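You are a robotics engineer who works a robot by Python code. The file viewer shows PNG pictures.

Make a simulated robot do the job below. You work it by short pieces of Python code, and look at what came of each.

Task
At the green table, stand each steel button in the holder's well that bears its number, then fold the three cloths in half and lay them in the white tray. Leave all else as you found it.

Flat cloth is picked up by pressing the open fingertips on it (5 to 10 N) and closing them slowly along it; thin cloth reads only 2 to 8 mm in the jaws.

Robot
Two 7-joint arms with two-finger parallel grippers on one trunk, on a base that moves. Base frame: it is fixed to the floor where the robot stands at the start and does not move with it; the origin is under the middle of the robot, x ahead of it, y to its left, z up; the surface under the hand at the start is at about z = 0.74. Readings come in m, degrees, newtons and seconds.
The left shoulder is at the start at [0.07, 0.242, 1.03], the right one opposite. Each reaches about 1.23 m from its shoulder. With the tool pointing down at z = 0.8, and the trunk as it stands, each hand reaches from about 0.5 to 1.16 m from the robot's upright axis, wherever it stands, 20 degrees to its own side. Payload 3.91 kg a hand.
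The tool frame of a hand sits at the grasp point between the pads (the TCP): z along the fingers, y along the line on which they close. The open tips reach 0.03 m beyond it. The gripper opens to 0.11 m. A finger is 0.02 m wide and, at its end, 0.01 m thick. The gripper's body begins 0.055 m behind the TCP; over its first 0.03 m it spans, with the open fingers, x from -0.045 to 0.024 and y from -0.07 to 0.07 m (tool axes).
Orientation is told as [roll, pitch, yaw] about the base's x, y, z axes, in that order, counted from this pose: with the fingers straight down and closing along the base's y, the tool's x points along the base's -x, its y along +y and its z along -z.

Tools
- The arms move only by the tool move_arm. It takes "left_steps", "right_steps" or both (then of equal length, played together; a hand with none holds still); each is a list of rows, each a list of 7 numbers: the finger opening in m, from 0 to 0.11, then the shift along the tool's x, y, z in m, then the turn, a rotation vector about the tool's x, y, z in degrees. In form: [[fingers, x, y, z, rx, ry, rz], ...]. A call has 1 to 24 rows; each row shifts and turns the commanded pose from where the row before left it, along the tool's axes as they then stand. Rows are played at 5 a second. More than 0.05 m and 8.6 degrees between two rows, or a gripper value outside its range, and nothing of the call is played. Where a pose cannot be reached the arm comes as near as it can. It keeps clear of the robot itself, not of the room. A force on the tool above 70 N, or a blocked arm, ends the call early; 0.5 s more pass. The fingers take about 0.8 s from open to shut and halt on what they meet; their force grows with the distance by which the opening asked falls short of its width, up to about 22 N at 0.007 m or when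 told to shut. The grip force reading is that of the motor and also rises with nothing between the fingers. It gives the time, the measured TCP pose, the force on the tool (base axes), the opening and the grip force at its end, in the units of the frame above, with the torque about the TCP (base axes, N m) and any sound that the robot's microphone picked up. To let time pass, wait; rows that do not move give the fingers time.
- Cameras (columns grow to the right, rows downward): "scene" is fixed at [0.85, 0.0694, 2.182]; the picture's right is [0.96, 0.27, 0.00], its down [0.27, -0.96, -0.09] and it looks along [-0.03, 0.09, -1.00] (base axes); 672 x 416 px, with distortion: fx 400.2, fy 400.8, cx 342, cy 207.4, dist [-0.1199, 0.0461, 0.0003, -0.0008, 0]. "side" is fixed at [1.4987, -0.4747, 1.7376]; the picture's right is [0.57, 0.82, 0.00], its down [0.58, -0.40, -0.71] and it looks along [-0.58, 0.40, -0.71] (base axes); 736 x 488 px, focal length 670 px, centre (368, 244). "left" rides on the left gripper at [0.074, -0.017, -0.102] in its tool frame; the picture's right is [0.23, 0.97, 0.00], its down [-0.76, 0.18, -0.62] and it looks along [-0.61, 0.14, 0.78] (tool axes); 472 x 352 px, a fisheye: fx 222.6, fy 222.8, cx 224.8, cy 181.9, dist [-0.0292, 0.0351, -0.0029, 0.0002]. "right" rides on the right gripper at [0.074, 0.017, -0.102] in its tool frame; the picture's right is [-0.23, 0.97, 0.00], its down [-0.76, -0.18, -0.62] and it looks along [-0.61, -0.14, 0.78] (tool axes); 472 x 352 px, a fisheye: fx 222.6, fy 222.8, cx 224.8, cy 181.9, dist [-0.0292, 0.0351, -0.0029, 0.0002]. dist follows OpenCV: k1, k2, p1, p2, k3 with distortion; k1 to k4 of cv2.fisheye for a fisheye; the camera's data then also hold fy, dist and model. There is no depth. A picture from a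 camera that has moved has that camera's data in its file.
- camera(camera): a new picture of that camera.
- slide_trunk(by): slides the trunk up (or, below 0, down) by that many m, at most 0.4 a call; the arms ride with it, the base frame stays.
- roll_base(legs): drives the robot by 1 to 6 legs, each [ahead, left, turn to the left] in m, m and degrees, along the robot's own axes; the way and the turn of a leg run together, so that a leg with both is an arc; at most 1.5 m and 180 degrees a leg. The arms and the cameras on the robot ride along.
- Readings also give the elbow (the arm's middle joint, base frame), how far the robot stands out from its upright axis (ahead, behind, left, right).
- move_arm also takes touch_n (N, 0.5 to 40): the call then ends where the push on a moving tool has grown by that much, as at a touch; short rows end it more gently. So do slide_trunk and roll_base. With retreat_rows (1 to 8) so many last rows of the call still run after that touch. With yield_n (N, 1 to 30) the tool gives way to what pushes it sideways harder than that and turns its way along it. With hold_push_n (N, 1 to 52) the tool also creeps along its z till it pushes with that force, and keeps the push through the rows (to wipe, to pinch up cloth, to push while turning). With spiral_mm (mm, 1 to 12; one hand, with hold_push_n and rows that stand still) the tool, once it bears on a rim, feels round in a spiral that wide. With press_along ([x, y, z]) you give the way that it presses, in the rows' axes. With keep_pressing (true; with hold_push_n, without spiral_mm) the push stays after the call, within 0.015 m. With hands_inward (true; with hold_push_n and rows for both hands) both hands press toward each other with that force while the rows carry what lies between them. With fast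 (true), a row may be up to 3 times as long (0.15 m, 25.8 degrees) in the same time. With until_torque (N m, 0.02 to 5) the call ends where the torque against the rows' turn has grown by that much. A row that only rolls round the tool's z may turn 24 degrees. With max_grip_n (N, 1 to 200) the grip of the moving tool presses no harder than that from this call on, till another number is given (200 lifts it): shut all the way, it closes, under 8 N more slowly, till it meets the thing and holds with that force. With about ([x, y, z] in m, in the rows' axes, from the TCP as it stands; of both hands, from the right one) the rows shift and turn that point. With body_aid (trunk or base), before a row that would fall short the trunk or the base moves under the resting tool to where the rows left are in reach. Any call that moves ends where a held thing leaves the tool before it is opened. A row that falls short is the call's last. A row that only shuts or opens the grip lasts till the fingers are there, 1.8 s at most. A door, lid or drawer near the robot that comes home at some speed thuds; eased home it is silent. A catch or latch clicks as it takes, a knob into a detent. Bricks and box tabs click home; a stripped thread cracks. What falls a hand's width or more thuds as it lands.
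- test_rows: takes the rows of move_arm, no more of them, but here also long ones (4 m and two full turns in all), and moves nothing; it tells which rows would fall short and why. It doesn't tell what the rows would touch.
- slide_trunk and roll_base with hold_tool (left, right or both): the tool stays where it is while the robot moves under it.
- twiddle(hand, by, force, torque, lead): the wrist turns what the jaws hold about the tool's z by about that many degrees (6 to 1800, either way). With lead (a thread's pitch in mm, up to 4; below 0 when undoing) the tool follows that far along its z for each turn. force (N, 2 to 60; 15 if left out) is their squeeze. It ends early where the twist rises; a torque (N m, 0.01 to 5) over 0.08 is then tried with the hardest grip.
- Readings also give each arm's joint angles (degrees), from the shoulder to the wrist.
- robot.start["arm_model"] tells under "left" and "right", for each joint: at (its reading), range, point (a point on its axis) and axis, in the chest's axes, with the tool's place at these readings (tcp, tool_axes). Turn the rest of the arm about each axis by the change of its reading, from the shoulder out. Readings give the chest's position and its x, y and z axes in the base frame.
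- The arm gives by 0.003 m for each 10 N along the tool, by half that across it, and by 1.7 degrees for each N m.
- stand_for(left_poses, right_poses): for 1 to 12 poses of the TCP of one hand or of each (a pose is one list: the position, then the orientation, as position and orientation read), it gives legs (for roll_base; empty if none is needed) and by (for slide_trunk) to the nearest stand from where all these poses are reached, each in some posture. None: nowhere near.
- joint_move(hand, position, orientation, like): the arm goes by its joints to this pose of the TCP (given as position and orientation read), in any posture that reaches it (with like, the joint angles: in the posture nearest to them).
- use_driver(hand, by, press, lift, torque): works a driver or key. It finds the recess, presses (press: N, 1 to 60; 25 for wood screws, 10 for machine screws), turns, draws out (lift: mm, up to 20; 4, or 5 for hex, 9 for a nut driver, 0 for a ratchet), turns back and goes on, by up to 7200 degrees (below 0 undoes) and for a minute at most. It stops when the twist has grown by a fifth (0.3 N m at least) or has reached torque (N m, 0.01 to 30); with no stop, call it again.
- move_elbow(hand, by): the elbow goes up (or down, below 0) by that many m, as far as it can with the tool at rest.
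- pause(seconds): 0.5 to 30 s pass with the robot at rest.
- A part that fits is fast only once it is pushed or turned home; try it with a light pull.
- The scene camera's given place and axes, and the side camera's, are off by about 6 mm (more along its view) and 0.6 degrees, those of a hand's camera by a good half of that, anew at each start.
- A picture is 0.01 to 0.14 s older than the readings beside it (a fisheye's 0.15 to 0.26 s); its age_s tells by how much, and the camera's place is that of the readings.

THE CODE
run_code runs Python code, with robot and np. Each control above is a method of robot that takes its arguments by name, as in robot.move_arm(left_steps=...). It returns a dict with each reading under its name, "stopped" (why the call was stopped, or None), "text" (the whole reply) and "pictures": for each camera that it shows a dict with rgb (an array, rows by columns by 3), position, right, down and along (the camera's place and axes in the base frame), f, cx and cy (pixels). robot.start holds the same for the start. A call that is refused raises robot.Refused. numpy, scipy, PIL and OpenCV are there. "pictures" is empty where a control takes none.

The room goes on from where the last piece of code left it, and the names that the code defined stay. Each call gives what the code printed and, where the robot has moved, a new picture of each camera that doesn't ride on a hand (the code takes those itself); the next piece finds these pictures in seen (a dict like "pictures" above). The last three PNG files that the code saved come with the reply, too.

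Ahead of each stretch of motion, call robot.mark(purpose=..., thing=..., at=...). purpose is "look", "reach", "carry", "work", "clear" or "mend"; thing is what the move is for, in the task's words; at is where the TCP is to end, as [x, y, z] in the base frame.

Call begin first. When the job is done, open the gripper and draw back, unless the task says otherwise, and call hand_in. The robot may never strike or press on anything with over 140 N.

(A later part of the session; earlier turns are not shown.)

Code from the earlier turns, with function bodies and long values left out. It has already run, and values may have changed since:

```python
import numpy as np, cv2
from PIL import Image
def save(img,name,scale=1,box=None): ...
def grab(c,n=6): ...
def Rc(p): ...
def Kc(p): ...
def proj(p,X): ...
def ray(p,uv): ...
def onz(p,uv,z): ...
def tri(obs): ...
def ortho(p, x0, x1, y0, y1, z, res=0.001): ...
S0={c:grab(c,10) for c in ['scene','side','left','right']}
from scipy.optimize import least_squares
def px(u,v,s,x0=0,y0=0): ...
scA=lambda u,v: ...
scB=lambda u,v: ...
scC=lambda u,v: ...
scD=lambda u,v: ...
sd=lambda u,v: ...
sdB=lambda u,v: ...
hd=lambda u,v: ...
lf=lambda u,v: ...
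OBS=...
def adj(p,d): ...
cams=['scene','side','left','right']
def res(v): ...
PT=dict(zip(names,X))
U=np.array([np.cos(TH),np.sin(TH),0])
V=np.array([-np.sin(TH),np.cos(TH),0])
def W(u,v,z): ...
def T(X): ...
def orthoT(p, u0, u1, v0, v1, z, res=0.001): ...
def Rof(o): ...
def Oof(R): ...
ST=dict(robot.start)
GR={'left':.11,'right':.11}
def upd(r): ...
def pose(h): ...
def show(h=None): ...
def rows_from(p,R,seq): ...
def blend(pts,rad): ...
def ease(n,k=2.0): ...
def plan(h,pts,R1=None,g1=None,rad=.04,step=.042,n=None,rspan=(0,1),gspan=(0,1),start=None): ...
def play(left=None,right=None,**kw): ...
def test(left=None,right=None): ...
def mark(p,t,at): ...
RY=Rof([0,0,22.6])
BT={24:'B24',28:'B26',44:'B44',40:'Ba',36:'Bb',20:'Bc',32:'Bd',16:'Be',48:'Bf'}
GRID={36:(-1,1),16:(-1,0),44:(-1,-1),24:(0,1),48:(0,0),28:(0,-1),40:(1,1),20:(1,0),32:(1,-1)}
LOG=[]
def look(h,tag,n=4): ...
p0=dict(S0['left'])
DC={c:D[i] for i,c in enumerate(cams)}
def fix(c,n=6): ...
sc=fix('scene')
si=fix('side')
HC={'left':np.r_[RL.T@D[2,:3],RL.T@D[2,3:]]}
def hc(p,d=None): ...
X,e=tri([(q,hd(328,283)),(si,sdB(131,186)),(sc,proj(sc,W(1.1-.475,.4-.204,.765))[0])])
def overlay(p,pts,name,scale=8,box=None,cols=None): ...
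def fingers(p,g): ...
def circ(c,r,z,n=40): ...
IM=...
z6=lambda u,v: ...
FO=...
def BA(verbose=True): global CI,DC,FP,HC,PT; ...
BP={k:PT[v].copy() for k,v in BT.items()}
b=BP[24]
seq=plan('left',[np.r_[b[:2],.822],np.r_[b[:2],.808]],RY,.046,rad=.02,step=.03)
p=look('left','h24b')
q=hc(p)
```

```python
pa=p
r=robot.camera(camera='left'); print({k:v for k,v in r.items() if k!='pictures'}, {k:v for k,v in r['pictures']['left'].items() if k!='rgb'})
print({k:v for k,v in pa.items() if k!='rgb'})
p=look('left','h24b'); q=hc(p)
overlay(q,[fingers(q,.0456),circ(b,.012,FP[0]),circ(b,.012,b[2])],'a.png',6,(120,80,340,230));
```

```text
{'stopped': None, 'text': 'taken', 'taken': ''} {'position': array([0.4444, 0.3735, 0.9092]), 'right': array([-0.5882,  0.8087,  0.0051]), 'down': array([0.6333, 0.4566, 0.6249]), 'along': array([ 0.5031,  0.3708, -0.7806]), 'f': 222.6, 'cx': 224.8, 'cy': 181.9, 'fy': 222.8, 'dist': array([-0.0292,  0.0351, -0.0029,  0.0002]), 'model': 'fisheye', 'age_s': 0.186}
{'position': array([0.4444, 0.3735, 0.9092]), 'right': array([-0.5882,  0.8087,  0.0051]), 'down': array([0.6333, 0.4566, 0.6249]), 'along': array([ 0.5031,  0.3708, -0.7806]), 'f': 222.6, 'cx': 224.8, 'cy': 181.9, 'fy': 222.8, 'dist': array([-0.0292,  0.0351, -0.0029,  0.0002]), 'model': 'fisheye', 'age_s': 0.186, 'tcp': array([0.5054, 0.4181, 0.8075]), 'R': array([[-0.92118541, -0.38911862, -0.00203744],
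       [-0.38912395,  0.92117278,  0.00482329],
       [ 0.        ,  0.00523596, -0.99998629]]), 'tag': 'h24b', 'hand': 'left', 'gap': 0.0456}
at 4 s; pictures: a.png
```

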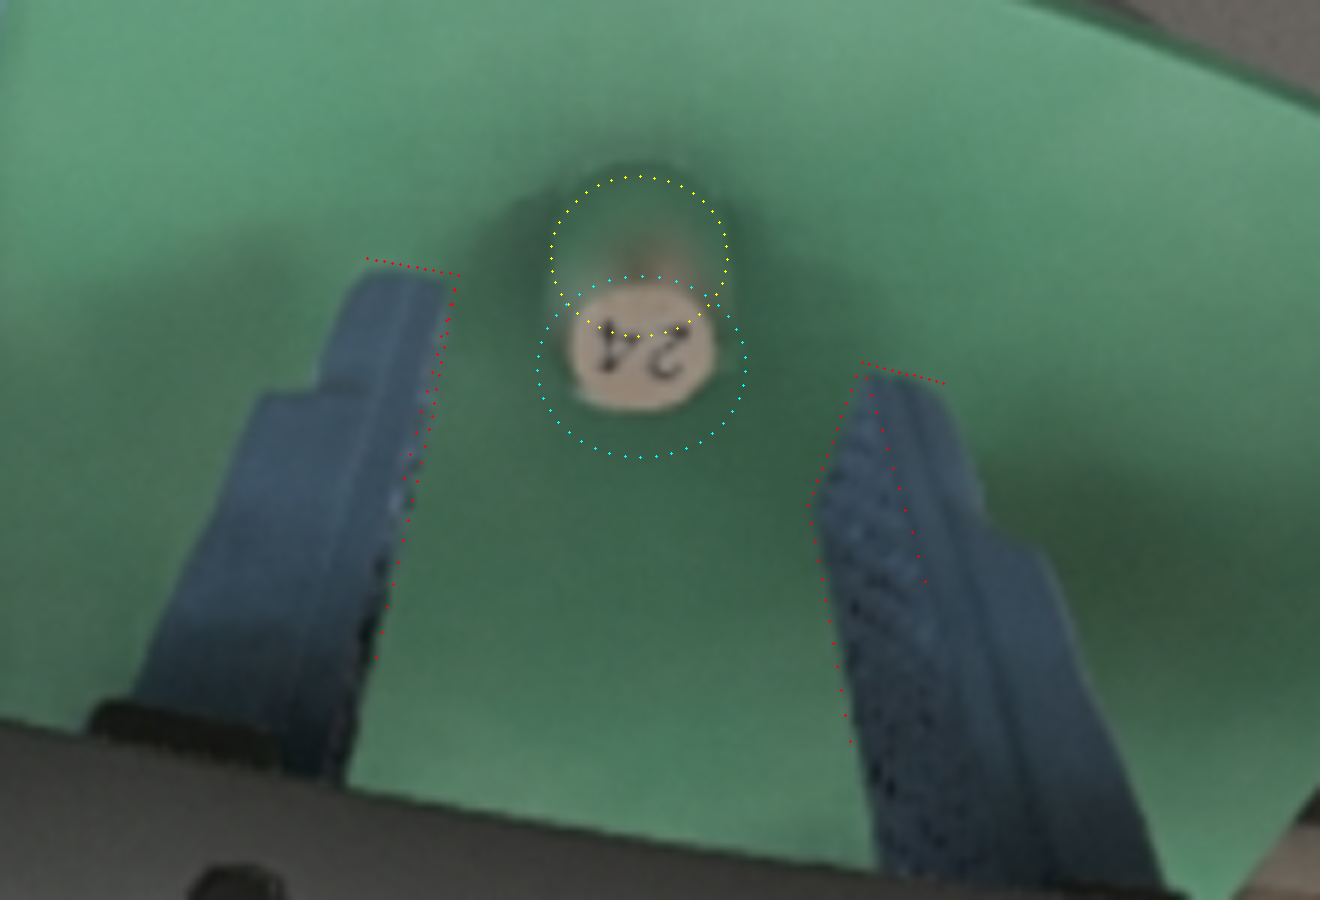

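```python
upd(robot.pause(seconds=.5)); show('left')
p=look('left','h24c'); q=hc(p)
print(p['position'],p['age_s'])
overlay(q,[fingers(q,.0456),circ(b,.012,FP[0]),circ(b,.012,b[2])],'a.png',6,(120,80,340,230));
overlay(q,[np.array([PT[k] for k in ['b_np','t_np','B44','B26','b_fp']])],'b.png',3);
```

```text
left T [0.6273 0.191  0.8071] o [0.3, -0.1, 22.9] gap 0.0456 gf 0.1 F [-0.2, 0.3, 0.1] tq [-0.04, -0.02, 0.0] el [0.155, 0.778, 1.021]
  t 4.4 stopped None
[0.4446 0.373  0.9088] 0.164
at 4 s; pictures: scene, side, a.png, b.png
```

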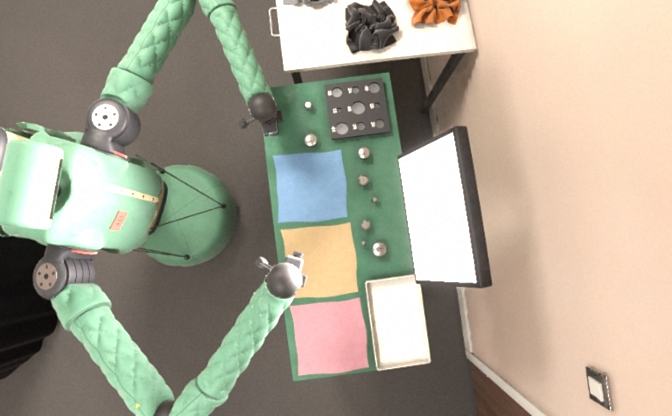

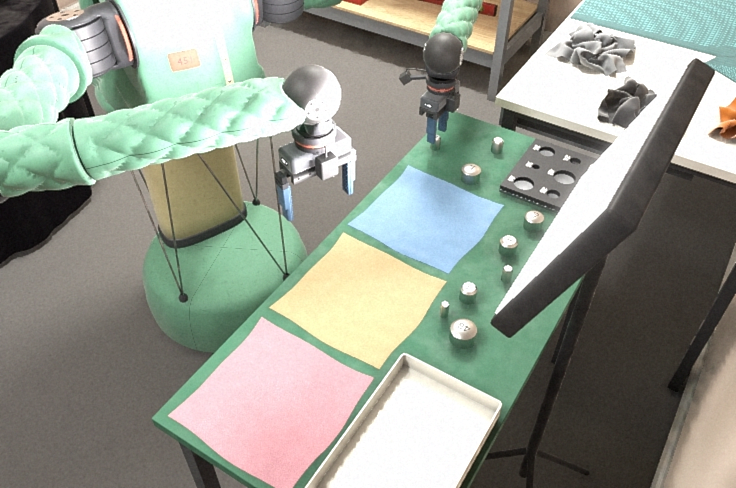

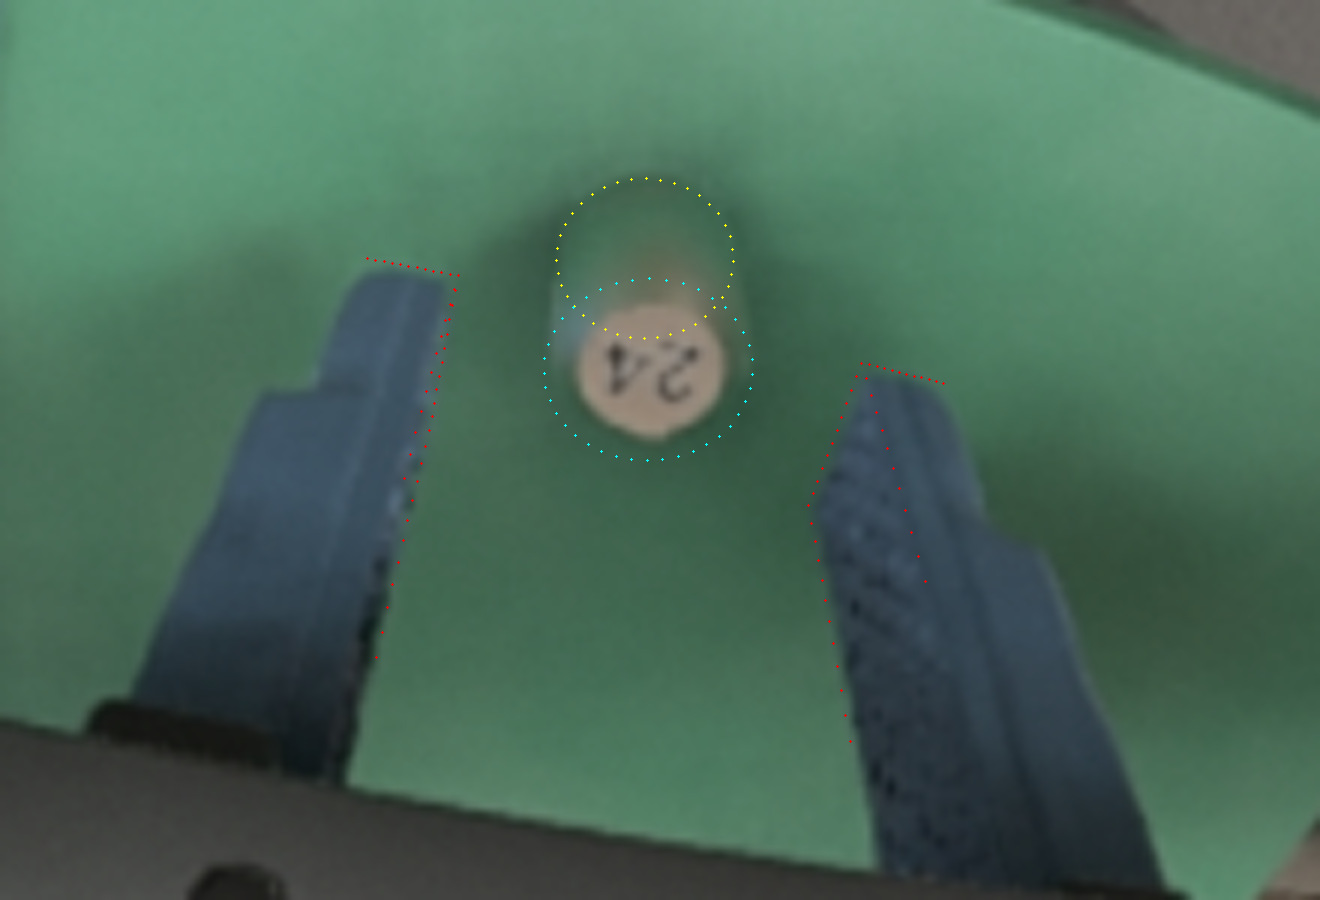

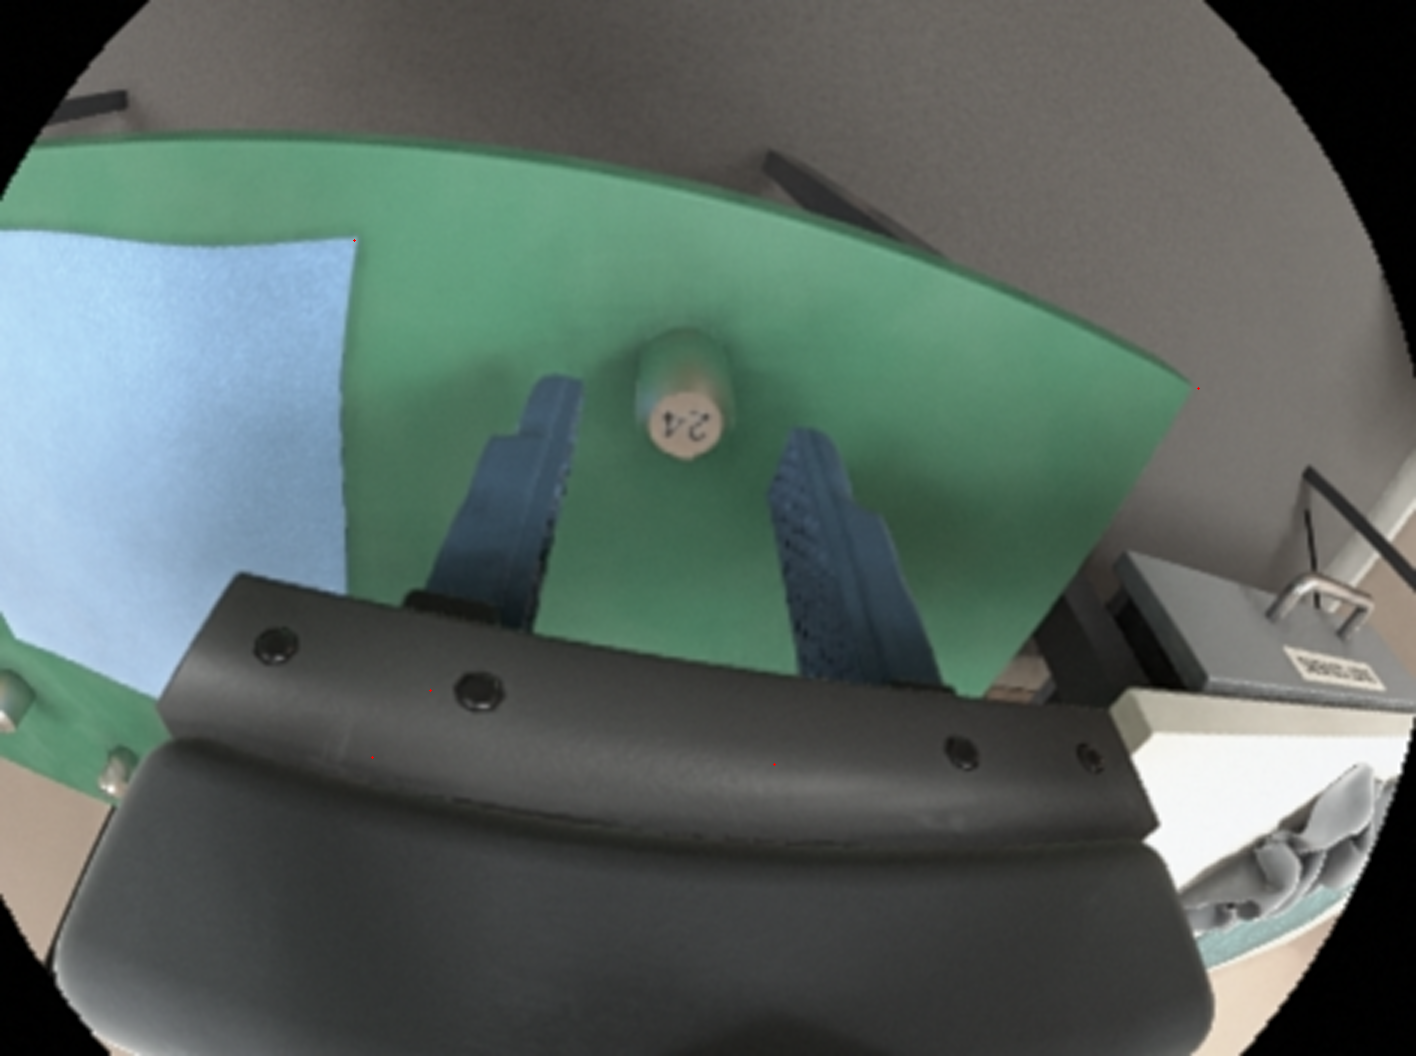

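```python
CMD={'left':(W(.6276,.1923,.8058),Rof([.2,.1,22.8])),'right':(np.array(robot.start['right_position']),Rof(robot.start['right_orientation']))}
def cstart(h): return (CMD[h][0],CMD[h][1],GR[h])
def cplan(h,pts,R1=None,g1=None,**k): return plan(h,pts,R1,g1,start=k.pop('start',None) or cstart(h),**k)
def play(left=None,right=None,**kw):
    a={}
    for h,seq in (('left',left),('right',right)):
        if seq is not None: a[h+'_steps']=rows_from(*CMD[h],seq)
    r=upd(robot.move_arm(**a,**kw))
    for h,seq in (('left',left),('right',right)):
        if seq is not None:
            GR[h]=seq[-1][2]
            CMD[h]=(seq[-1][0],seq[-1][1]) if (r['stopped'] is None and 'hold_push_n' not in kw and 'yield_n' not in kw) else pose(h)
    for l in r['text'].split('\n'):
        if not l.startswith(('clock','left_','right_','trunk','robot x','stands','chest','left joints','right joints')): print('  >',l)
    return r
def test(left=None,right=None):
    a={}
    for h,seq in (('left',left),('right',right)):
        if seq is not None: a[h+'_steps']=rows_from(*CMD[h],seq)
    return robot.test_rows(**a)['text']
def still(seq,n=2,g=None): return seq+[(seq[-1][0],seq[-1][1],seq[-1][2] if g is None else g)]*n
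IM['h24c']=(p,'left'); OBS['B24n']['h24c']=px(652,370,6,120,80); OBS['b_np']['h24c']=px(357,237,3); OBS['t_np']['h24c']=px(1192,385,3)
for k in list(OBS):
    OBS[k].pop('h24',None)
FO=[(('h24c' if k=='h24' else k),a_,b_) for k,a_,b_ in FO]; del IM['h24']
BA(False); b=PT['B24n']; print(T(b))
seq=cplan('left',[np.r_[b[:2],.784]],RY,.04,step=.012); seq=still(seq,1); seq=still(seq,1,0.); seq=still(seq,1)
r=play(left=seq); show('left')
p=look('left','g24'); q=hc(p)
overlay(q,[fingers(q,ST['left_finger_gap']),circ(b,.012,FP[0]),circ(b,.012,b[2])],'a.png',6,(120,80,340,230));
```

```text
zt,zw,dg,dz,dw [ 7.401e-01  7.576e-01  1.600e-03 -0.000e+00 -6.000e-04] cost 30.103051141447757
scene [ 0.9 -0.9  0.9] [0.01 0.19 0.34]
side [ 0.2  8.1 -1.8] [ 0.1  -0.05  0.17]
left [-2.   0.4  1.2] [-0.33  0.18 -0.26]
right [-3.7 -1.6 -5.3] [0.18 0.04 0.24]
left [-0.1 -0.   0.1] [ 0.01 -0.02  0.05]
right [-0.1  0.1 -0. ] [ 0.06  0.02 -0.04]
h24c [ 0.2 -0.  -0. ] [-0.   -0.01  0.01]
[0.62625567 0.19193051 0.77278637]
left T [0.6259 0.1911 0.7856] o [0.2, 0.1, 22.4] gap 0.0231 gf 22.0 F [0.3, 0.7, 0.0] tq [-0.01, 0.04, -0.01] el [0.155, 0.778, 1.017]
  t 6.1 stopped None
at 6 s; pictures: scene, side, a.png
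```

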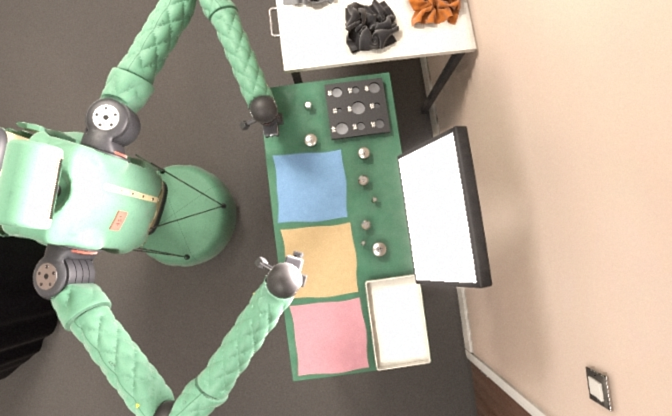

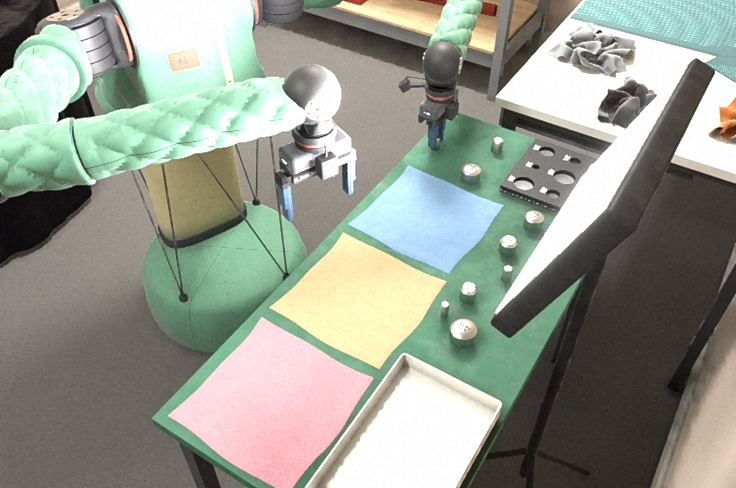

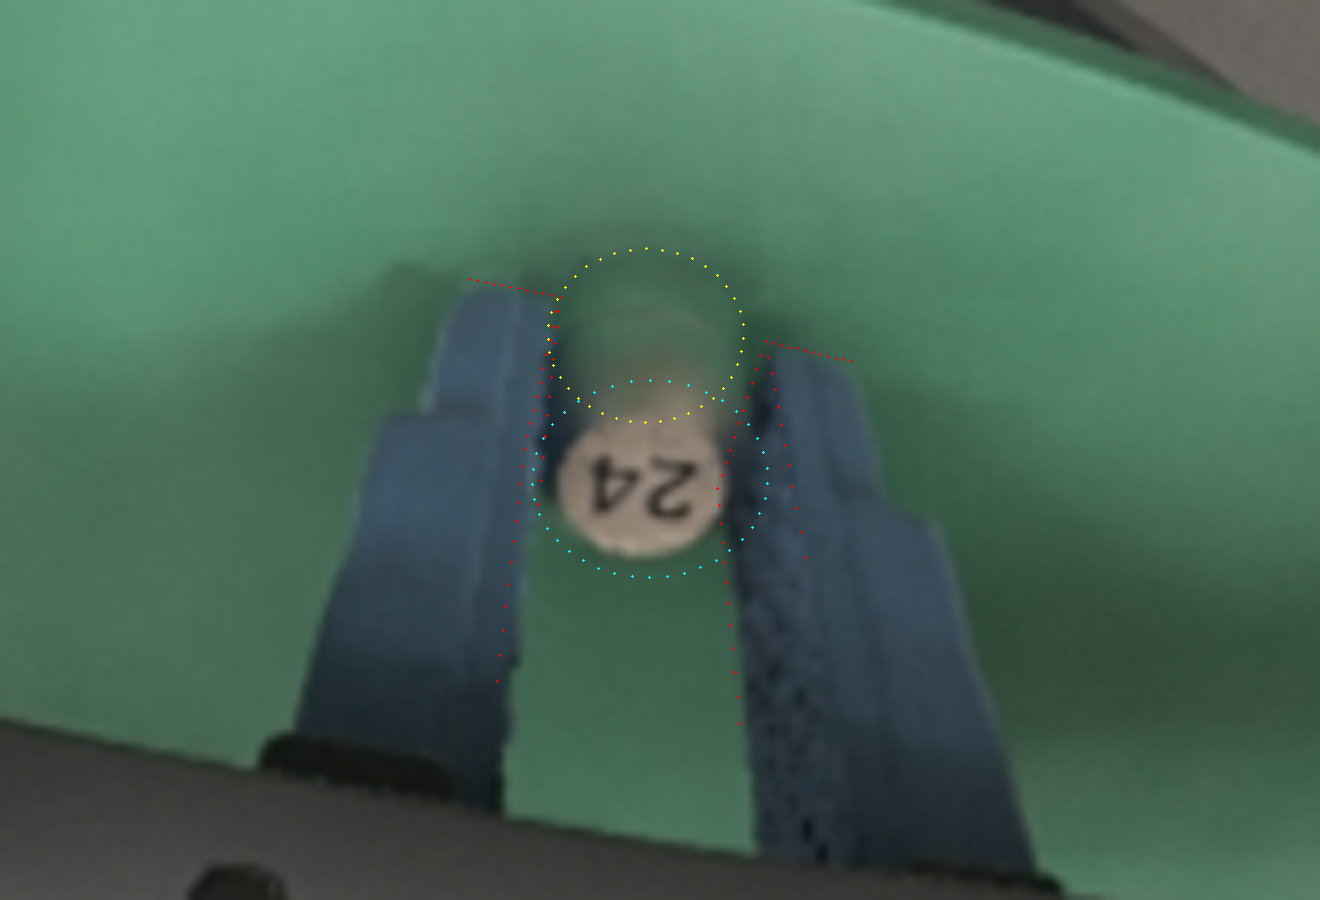

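```python
def wells(c=(.9395,.2305),a=0.):
    ca,sa=np.cos(a),np.sin(a)
    return {k:W(c[0]+.07*(i*ca-j*sa),c[1]+.07*(i*sa+j*ca),FP[1]) for k,(i,j) in GRID.items()}
WP=wells()
w=WP[24]; cur=CMD['left'][0]; mark('carry','steel button 24',[w[0],w[1],.791])
seq=cplan('left',[np.r_[cur[:2],.845],np.r_[w[:2],.845],np.r_[w[:2],.810]],RY,rad=.035); seq=still(seq,2)
print(len(seq)); r=play(left=seq); show('left')
p=look('left','p24'); q=hc(p); save(p['rgb'],'a.png',3)
overlay(q,[circ(WP[k],k/2000+.001,FP[1]) for k in WP],'b.png',5,(60,30,340,230),cols=[(255,0,0)]*9);
```

```text
14
left T [0.9387 0.2993 0.8117] o [-0.1, 0.0, 22.6] gap 0.0231 gf 21.9 F [0.0, 0.1, -1.1] tq [-0.01, 0.0, 0.01] el [0.256, 0.752, 1.02]
  t 9.0 stopped None
at 9 s; pictures: scene, side, a.png, b.png
```

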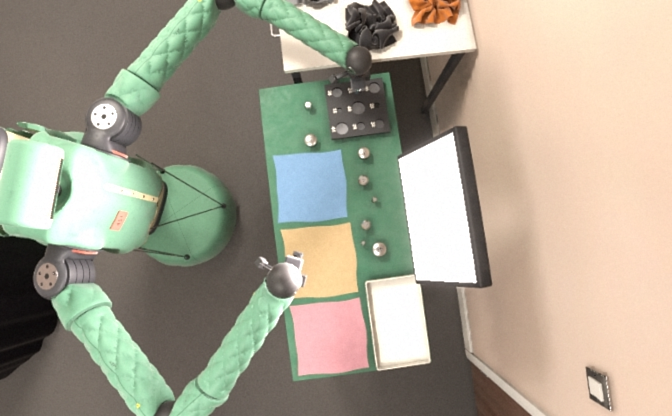

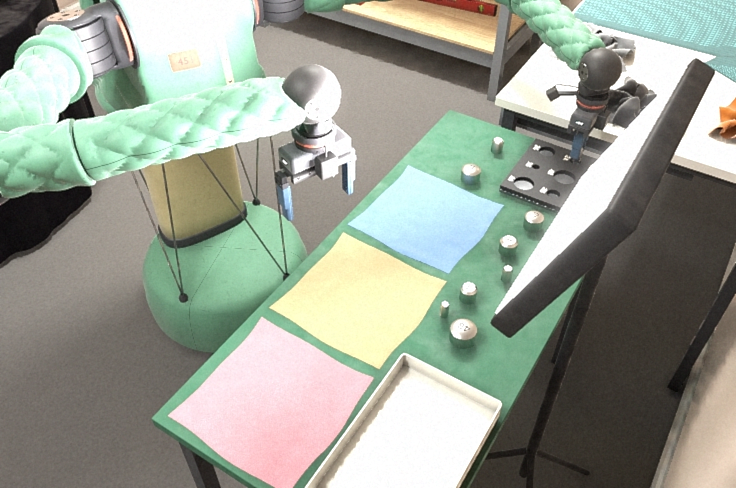

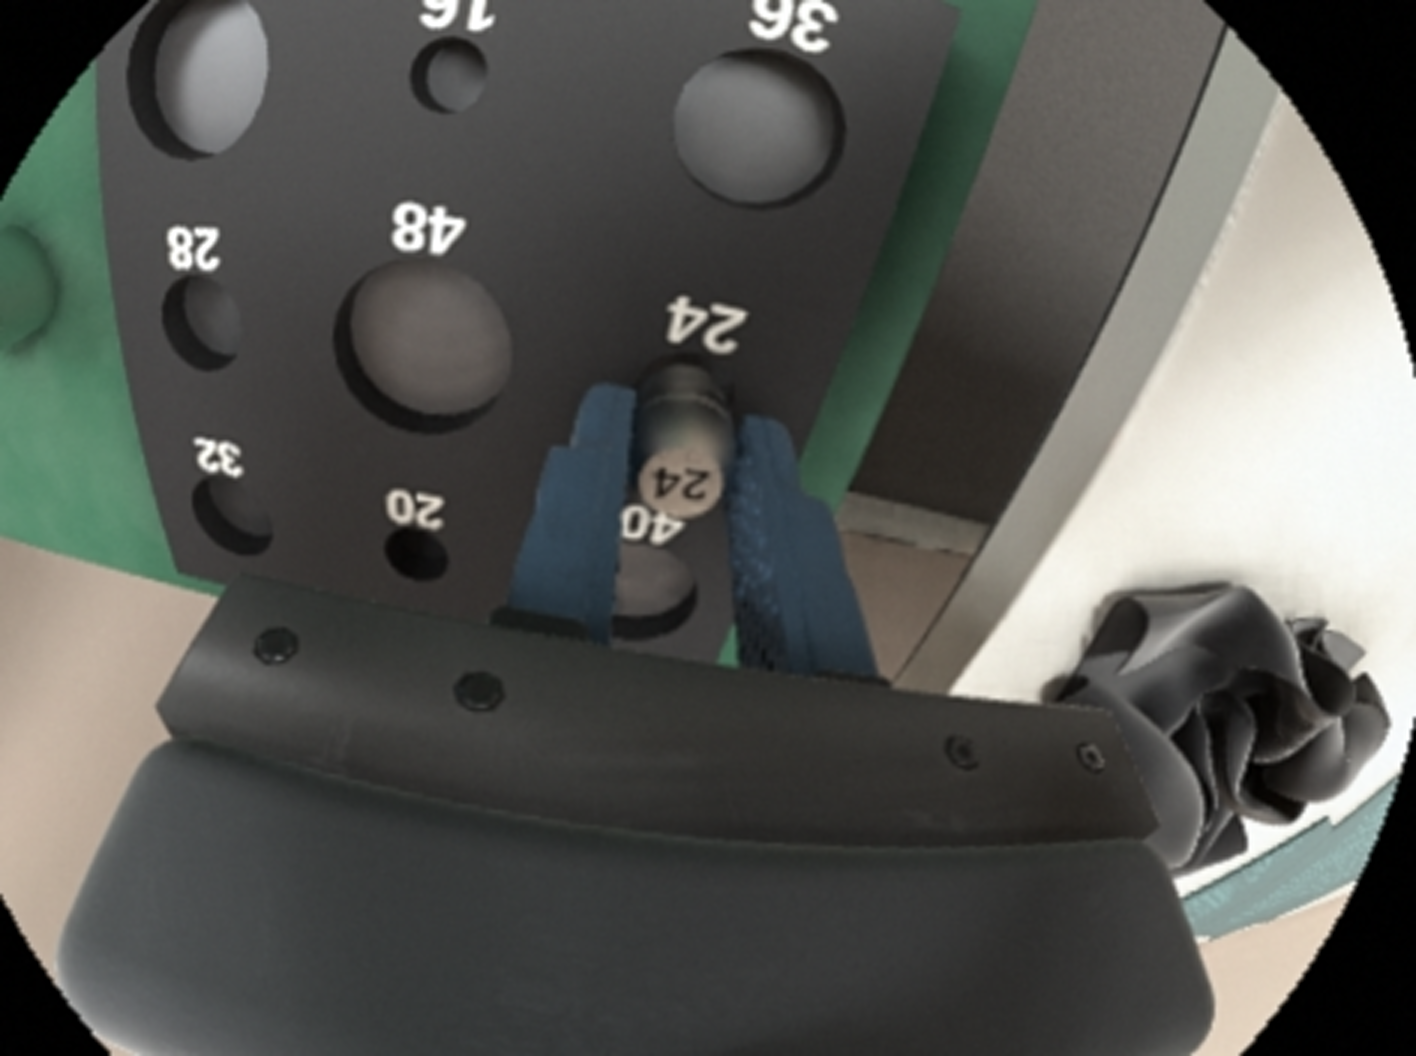

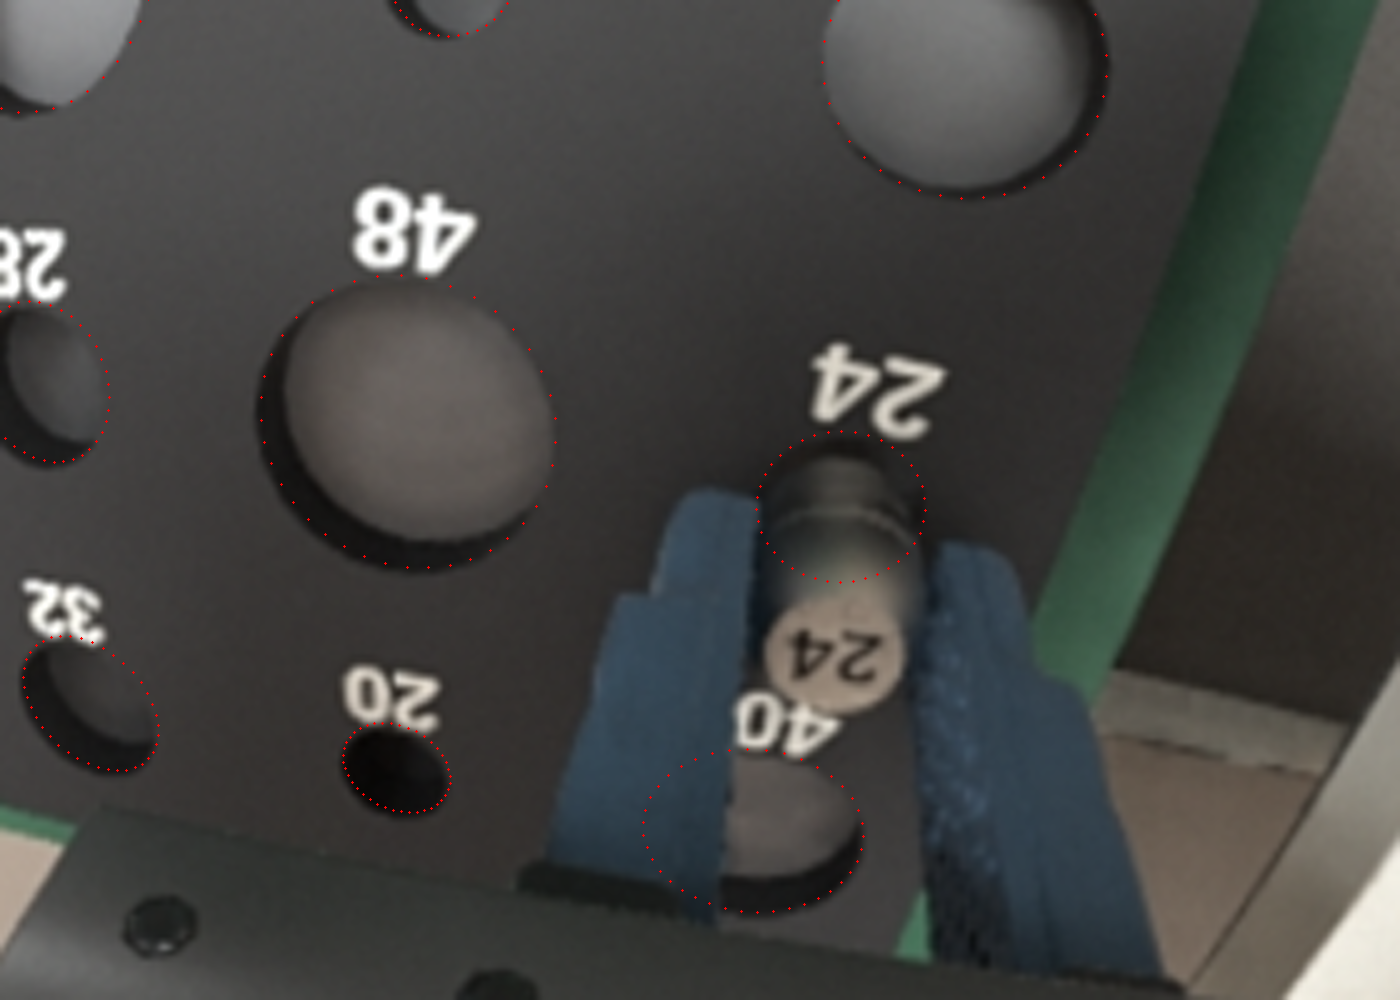

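```python
from scipy.ndimage import map_coordinates, gaussian_filter1d
def edges(q,c,rad,z,angs,span=.0025,sign=0,minc=4):
    g=q['rgb'].astype(float).mean(2); out=[]
    ds=np.linspace(-span,span,41)
    for a in angs:
        d=np.cos(a)*U+np.sin(a)*V
        uv=proj(q,np.r_[c[:2],z]+(rad+ds)[:,None]*d)
        if uv.min()<2 or uv[:,0].max()>469 or uv[:,1].max()>349: continue
        pr=map_coordinates(g,[uv[:,1],uv[:,0]],order=3,prefilter=False) if False else map_coordinates(g,[uv[:,1],uv[:,0]],order=1)
        gr=gaussian_filter1d(pr,2.5,order=1,mode='nearest'); s=np.abs(gr) if sign==0 else sign*gr
        i=np.argmax(s)
        if i<4 or i>36 or s[i]*10<minc: continue
        den=s[i-1]-2*s[i]+s[i+1]; off=0 if den==0 else .5*(s[i-1]-s[i+1])/den
        out.append(proj(q,np.r_[c[:2],z]+(rad+ds[i]+off*(ds[1]-ds[0]))*d)[0])
    return np.array(out).reshape(-1,2)
def occl(q,uv,gap,rb=0):
    # true where the gripper hides the point
    d=ray(q,uv)@q['R']; o=q['R'].T@(q['position']-q['tcp']); m=np.zeros(len(uv),bool)
    for zt in np.linspace(-.06,.048,40):
        X=o+d*((zt-o[2])/d[:,2])[:,None]
        if zt<.033: m|=(np.abs(X[:,0])<.015)&(np.abs(X[:,1])<gap/2+.021)&(np.abs(X[:,1])>gap/2-.003)
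        if rb and zt>.008: m|=np.hypot(X[:,0],X[:,1])<rb+.003
    m|=uv[:,1]>186+(uv[:,0]-80)*.135
    m|=np.hypot(uv[:,0]-224.8,uv[:,1]-181.9)>240
    return m
HP=np.array([.9395,.2305,0.,.7576,.001])  # u,v,angle,z,clearance
FILLED=set()
def fitholder(q,rb=0,free=(0,1,2,3,4),draw='b.png'):
    h=HP.copy()
    for it in range(3):
        Wp=wells(h[:2],h[2]); E={}
        for k in Wp:
            if k in FILLED: continue
            e=edges(q,Wp[k],k/2000+h[4],h[3],np.radians(np.arange(0,360,6)),span=.0025 if it==0 else .0018,sign=1)
            if len(e):
                e=e[~occl(q,e,q['gap'],rb)]
                # keep the rim parts backed by the dark wall
                if len(e):
                    X=onz(q,e,h[3]); n=(X-Wp[k])[:,:2]; n/=np.linalg.norm(n,axis=1)[:,None]; vd=(X-q['position']); 
                    keep=(n*vd[:,:2]).sum(1)/-vd[:,2]>.1; e=e[keep]
                for j in FILLED:
                    if len(e):
                        bad=np.zeros(len(e),bool)
                        for zz in np.linspace(.758,.78,6): bad|=np.linalg.norm((onz(q,e,zz)-Wp[j])[:,:2],axis=1)<j/2000+.003
                        e=e[~bad]
            if len(e): E[k]=e
        def res(v):
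            g=h.copy(); g[list(free)]=v; Wp=wells(g[:2],g[2])
            return np.concatenate([(np.linalg.norm((onz(q,e,g[3])-Wp[k])[:,:2],axis=1)-k/2000-g[4])*1000 for k,e in E.items()])
        s=least_squares(res,h[list(free)],loss='soft_l1',f_scale=.2,x_scale=.001); h[list(free)]=s.x
    print('holder',np.round(h,5),'n',len(s.fun),'rms mm',np.round(np.sqrt(np.mean(s.fun**2)),2),{k:len(e) for k,e in E.items()})
    Wp=wells(h[:2],h[2])
    if draw: overlay(q,[circ(Wp[k],k/2000+h[4],h[3]) for k in Wp]+[onz(q,np.vstack(list(E.values())),h[3])],draw,4,(20,0,400,230),cols=[(255,0,0)]*9+[(0,255,0)])
    return h
h=fitholder(q,.012); h2=fitholder(q,.012,(0,1),None)
def intool(q,uv,zt):
    d=ray(q,uv)@q['R']; o=q['R'].T@(q['position']-q['tcp']); return o+d*((zt-o[2])/d[:,2])[:,None]
print(intool(q,px(837,652,5,60,30),.0128))
qg=hc(LOG[-2]); print(LOG[-2]['tag'],intool(qg,px(642,482,6,120,80),.0128))
save(p['rgb'],'a.png',12,(190,100,270,190))
```

```text
holder [0.93969 0.23031 0.0018  0.75931 0.00105] n 200 rms mm 0.24 {36: 33, 16: 27, 44: 15, 48: 32, 28: 30, 40: 4, 20: 29, 32: 30}
holder [0.94081 0.22943 0.      0.7576  0.001  ] n 194 rms mm 0.65 {36: 26, 16: 28, 44: 15, 48: 32, 28: 30, 40: 4, 20: 29, 32: 30}
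[[-0.00042422  0.00023606  0.0128    ]]
g24 [[-3.82043154e-04 -4.78335854e-05  1.28000000e-02]]
at 9 s; pictures: b.png, a.png
```

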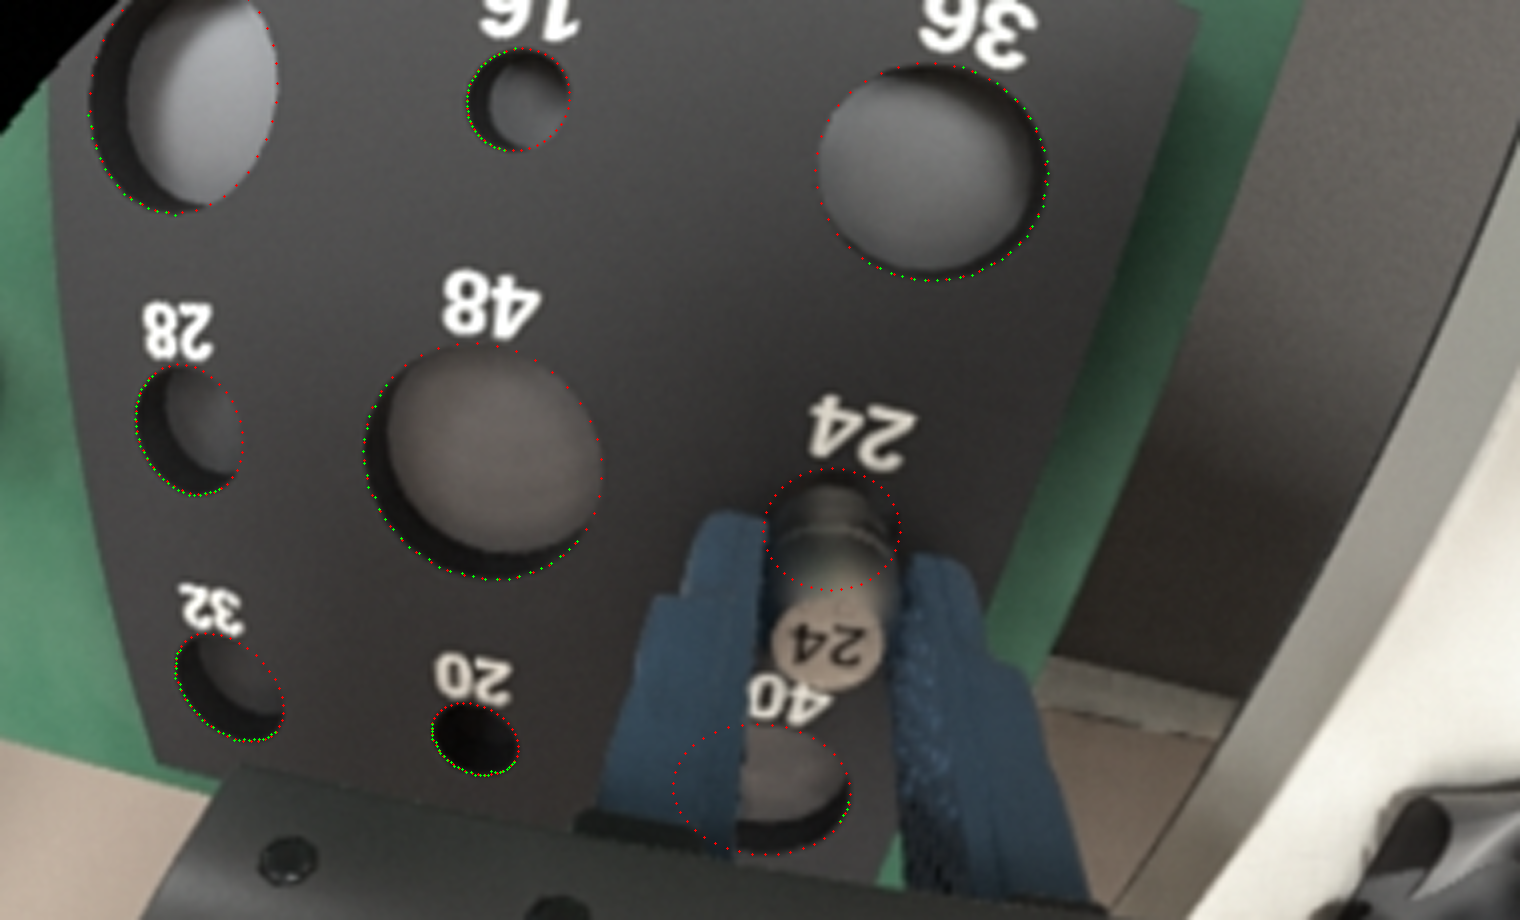

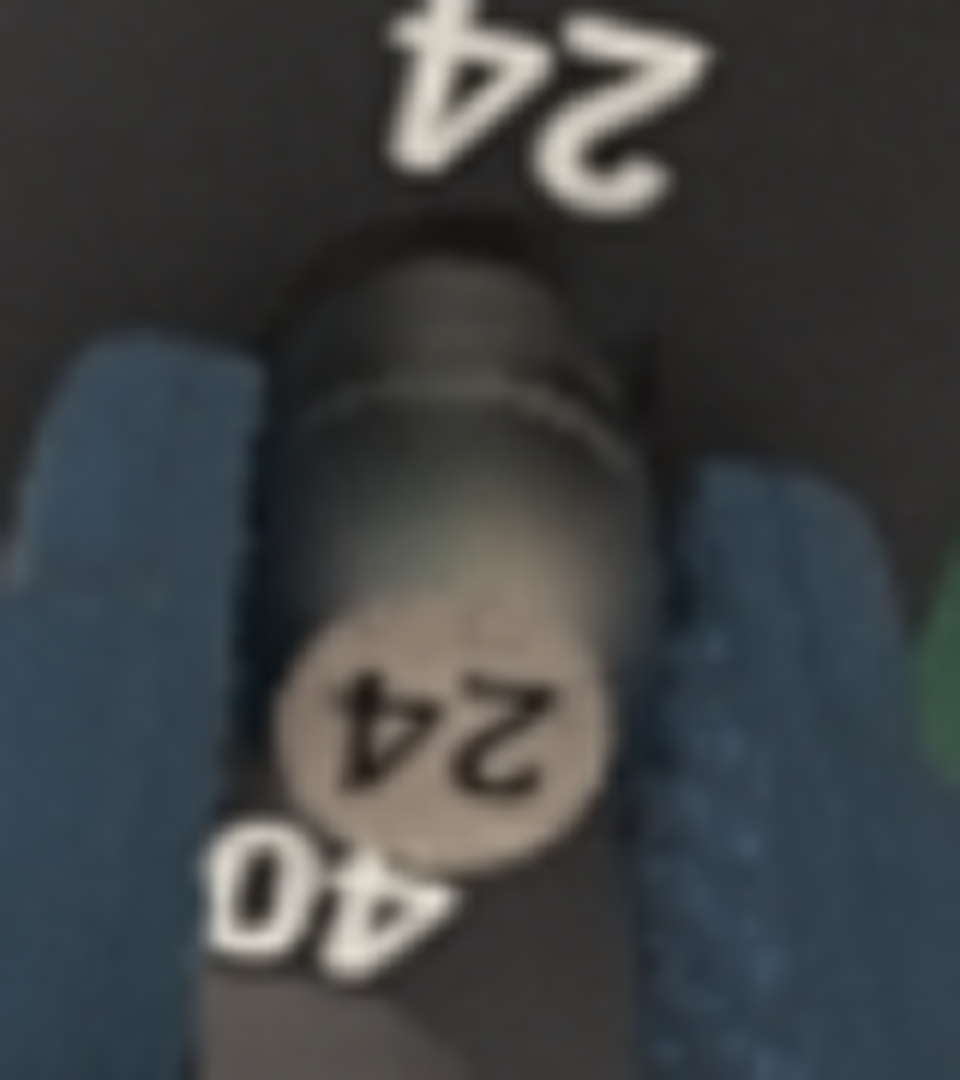

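```python
HP=h.copy()
def insert(k,q,h,off,zs,tn=4):
    w=wells(h[:2],h[2])[k]; bpos=q['tcp']+q['R']@np.array([off[0],off[1],.045]); d=(w-bpos); d[2]=0
    print('corr mm',np.round(T(d)*1000,2))
    c,R=CMD['left']; dz=c[2]-q['tcp'][2]
    seq=[(np.r_[(c+d)[:2],z+dz],R,GR['left']) for z in zs]
    r=play(left=seq,touch_n=tn); show('left'); print('target T',np.round(T(q['tcp']+d),4)); return r
r=insert(24,q,h,(-.0004,.0001),[.810,.807,.803,.799,.796,.794,.7925,.791])
p=look('left','i24'); save(p['rgb'],'a.png',6,(150,70,310,210))
```

```text
corr mm [0.45 0.95 0.  ]
  > stopped in row 8 (left hand): the force on the tool changed by as much as was asked; the commanded pose now lies on the row's line, as far along as the tool got
left T [0.9401 0.3005 0.7935] o [-0.1, 0.0, 22.6] gap 0.0231 gf 21.3 F [0.5, -0.3, 0.8] tq [-0.06, 0.04, 0.01] el [0.257, 0.751, 1.015]
  t 11.3 stopped stopped in row 8 (left hand): the force on the tool changed by as much as was asked; the commanded pose now lies on the row's line, as far along as the tool got
target T [0.9392 0.3003 0.8117]
at 11 s; pictures: scene, side, a.png
```

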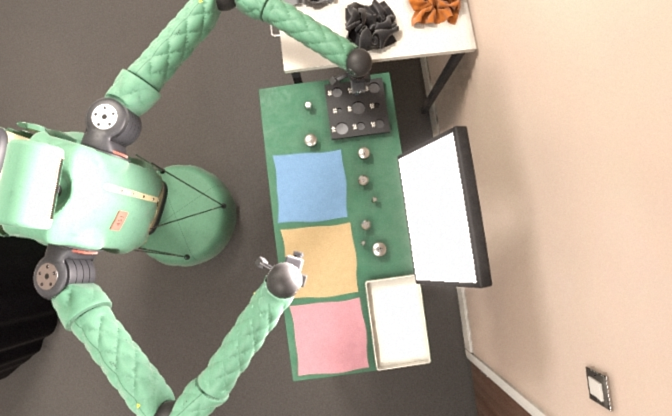

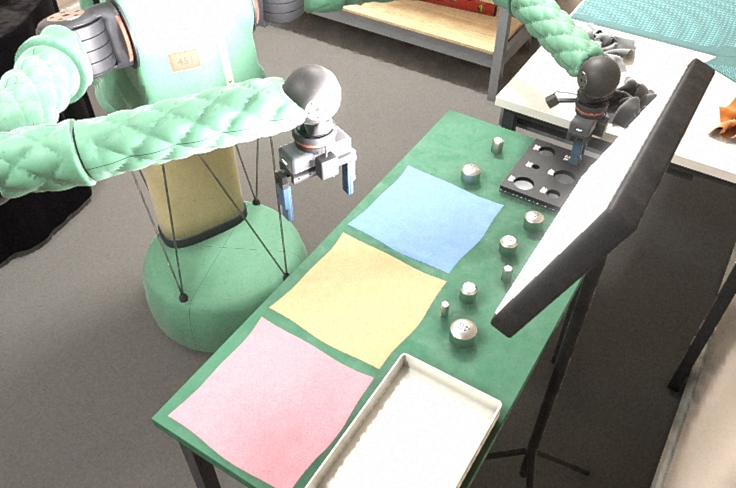

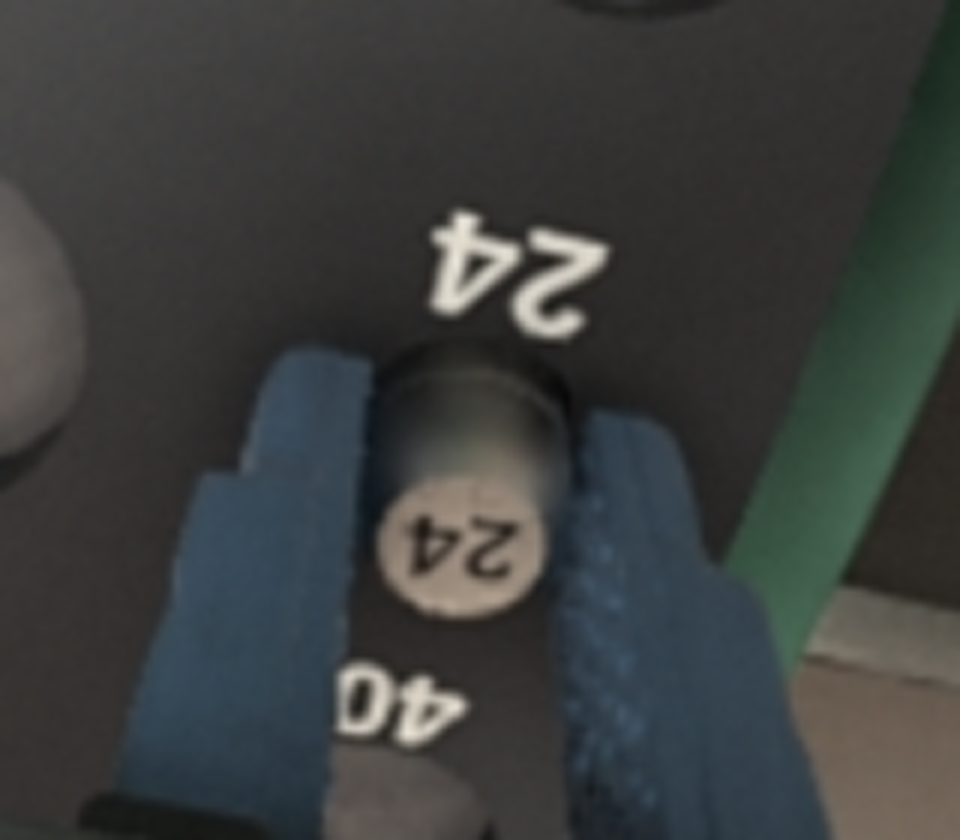

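```python
CMD['left']=(W(.9392+.00045,.3009+.00095,0)+np.array([0,0,ST['left_position'][2]]),RY)
CMD['left']=(np.r_[(np.array(w)+W(.00045,.00095,0))[:2],ST['left_position'][2]],RY)
FILLED.add(24)
BP={k:PT[v].copy() for k,v in BT.items()}
def release(k):
    c,R=CMD['left']; g=k/1000+.012
    mark('clear','steel button %d'%k,[c[0],c[1],.825])
    return [(c,R,g)],g
def goto(kprev,k,via=()):
    s0,g=release(kprev); c,R=CMD['left']; play(left=s0)
    b=BP[k]; mark('reach','steel button %d'%k,[b[0],b[1],.785])
    seq=cplan('left',[np.r_[c[:2],.842]]+list(via)+[np.r_[b[:2],.842],np.r_[b[:2],.809]],RY,k/1000+.022,rad=.028,gspan=(.25,.75)); seq=still(seq,2)
    print(len(seq)); play(left=seq); show('left')
    p=look('left','h%d'%k); q=hc(p)
    a=overlay(q,[circ(b,k/2000,FP[0]),circ(b,k/2000,b[2])],None,8,(165,80,295,200))
    Image.fromarray(a).save('a.png'); return q
q=goto(24,28)
```

```text
10
left T [0.7571 0.2601 0.8088] o [-0.1, -0.2, 22.6] gap 0.0503 gf 0.0 F [0.1, 0.1, 0.4] tq [-0.01, 0.03, -0.01] el [0.156, 0.778, 1.021]
  t 14.0 stopped None
at 14 s; pictures: scene, side, a.png
```

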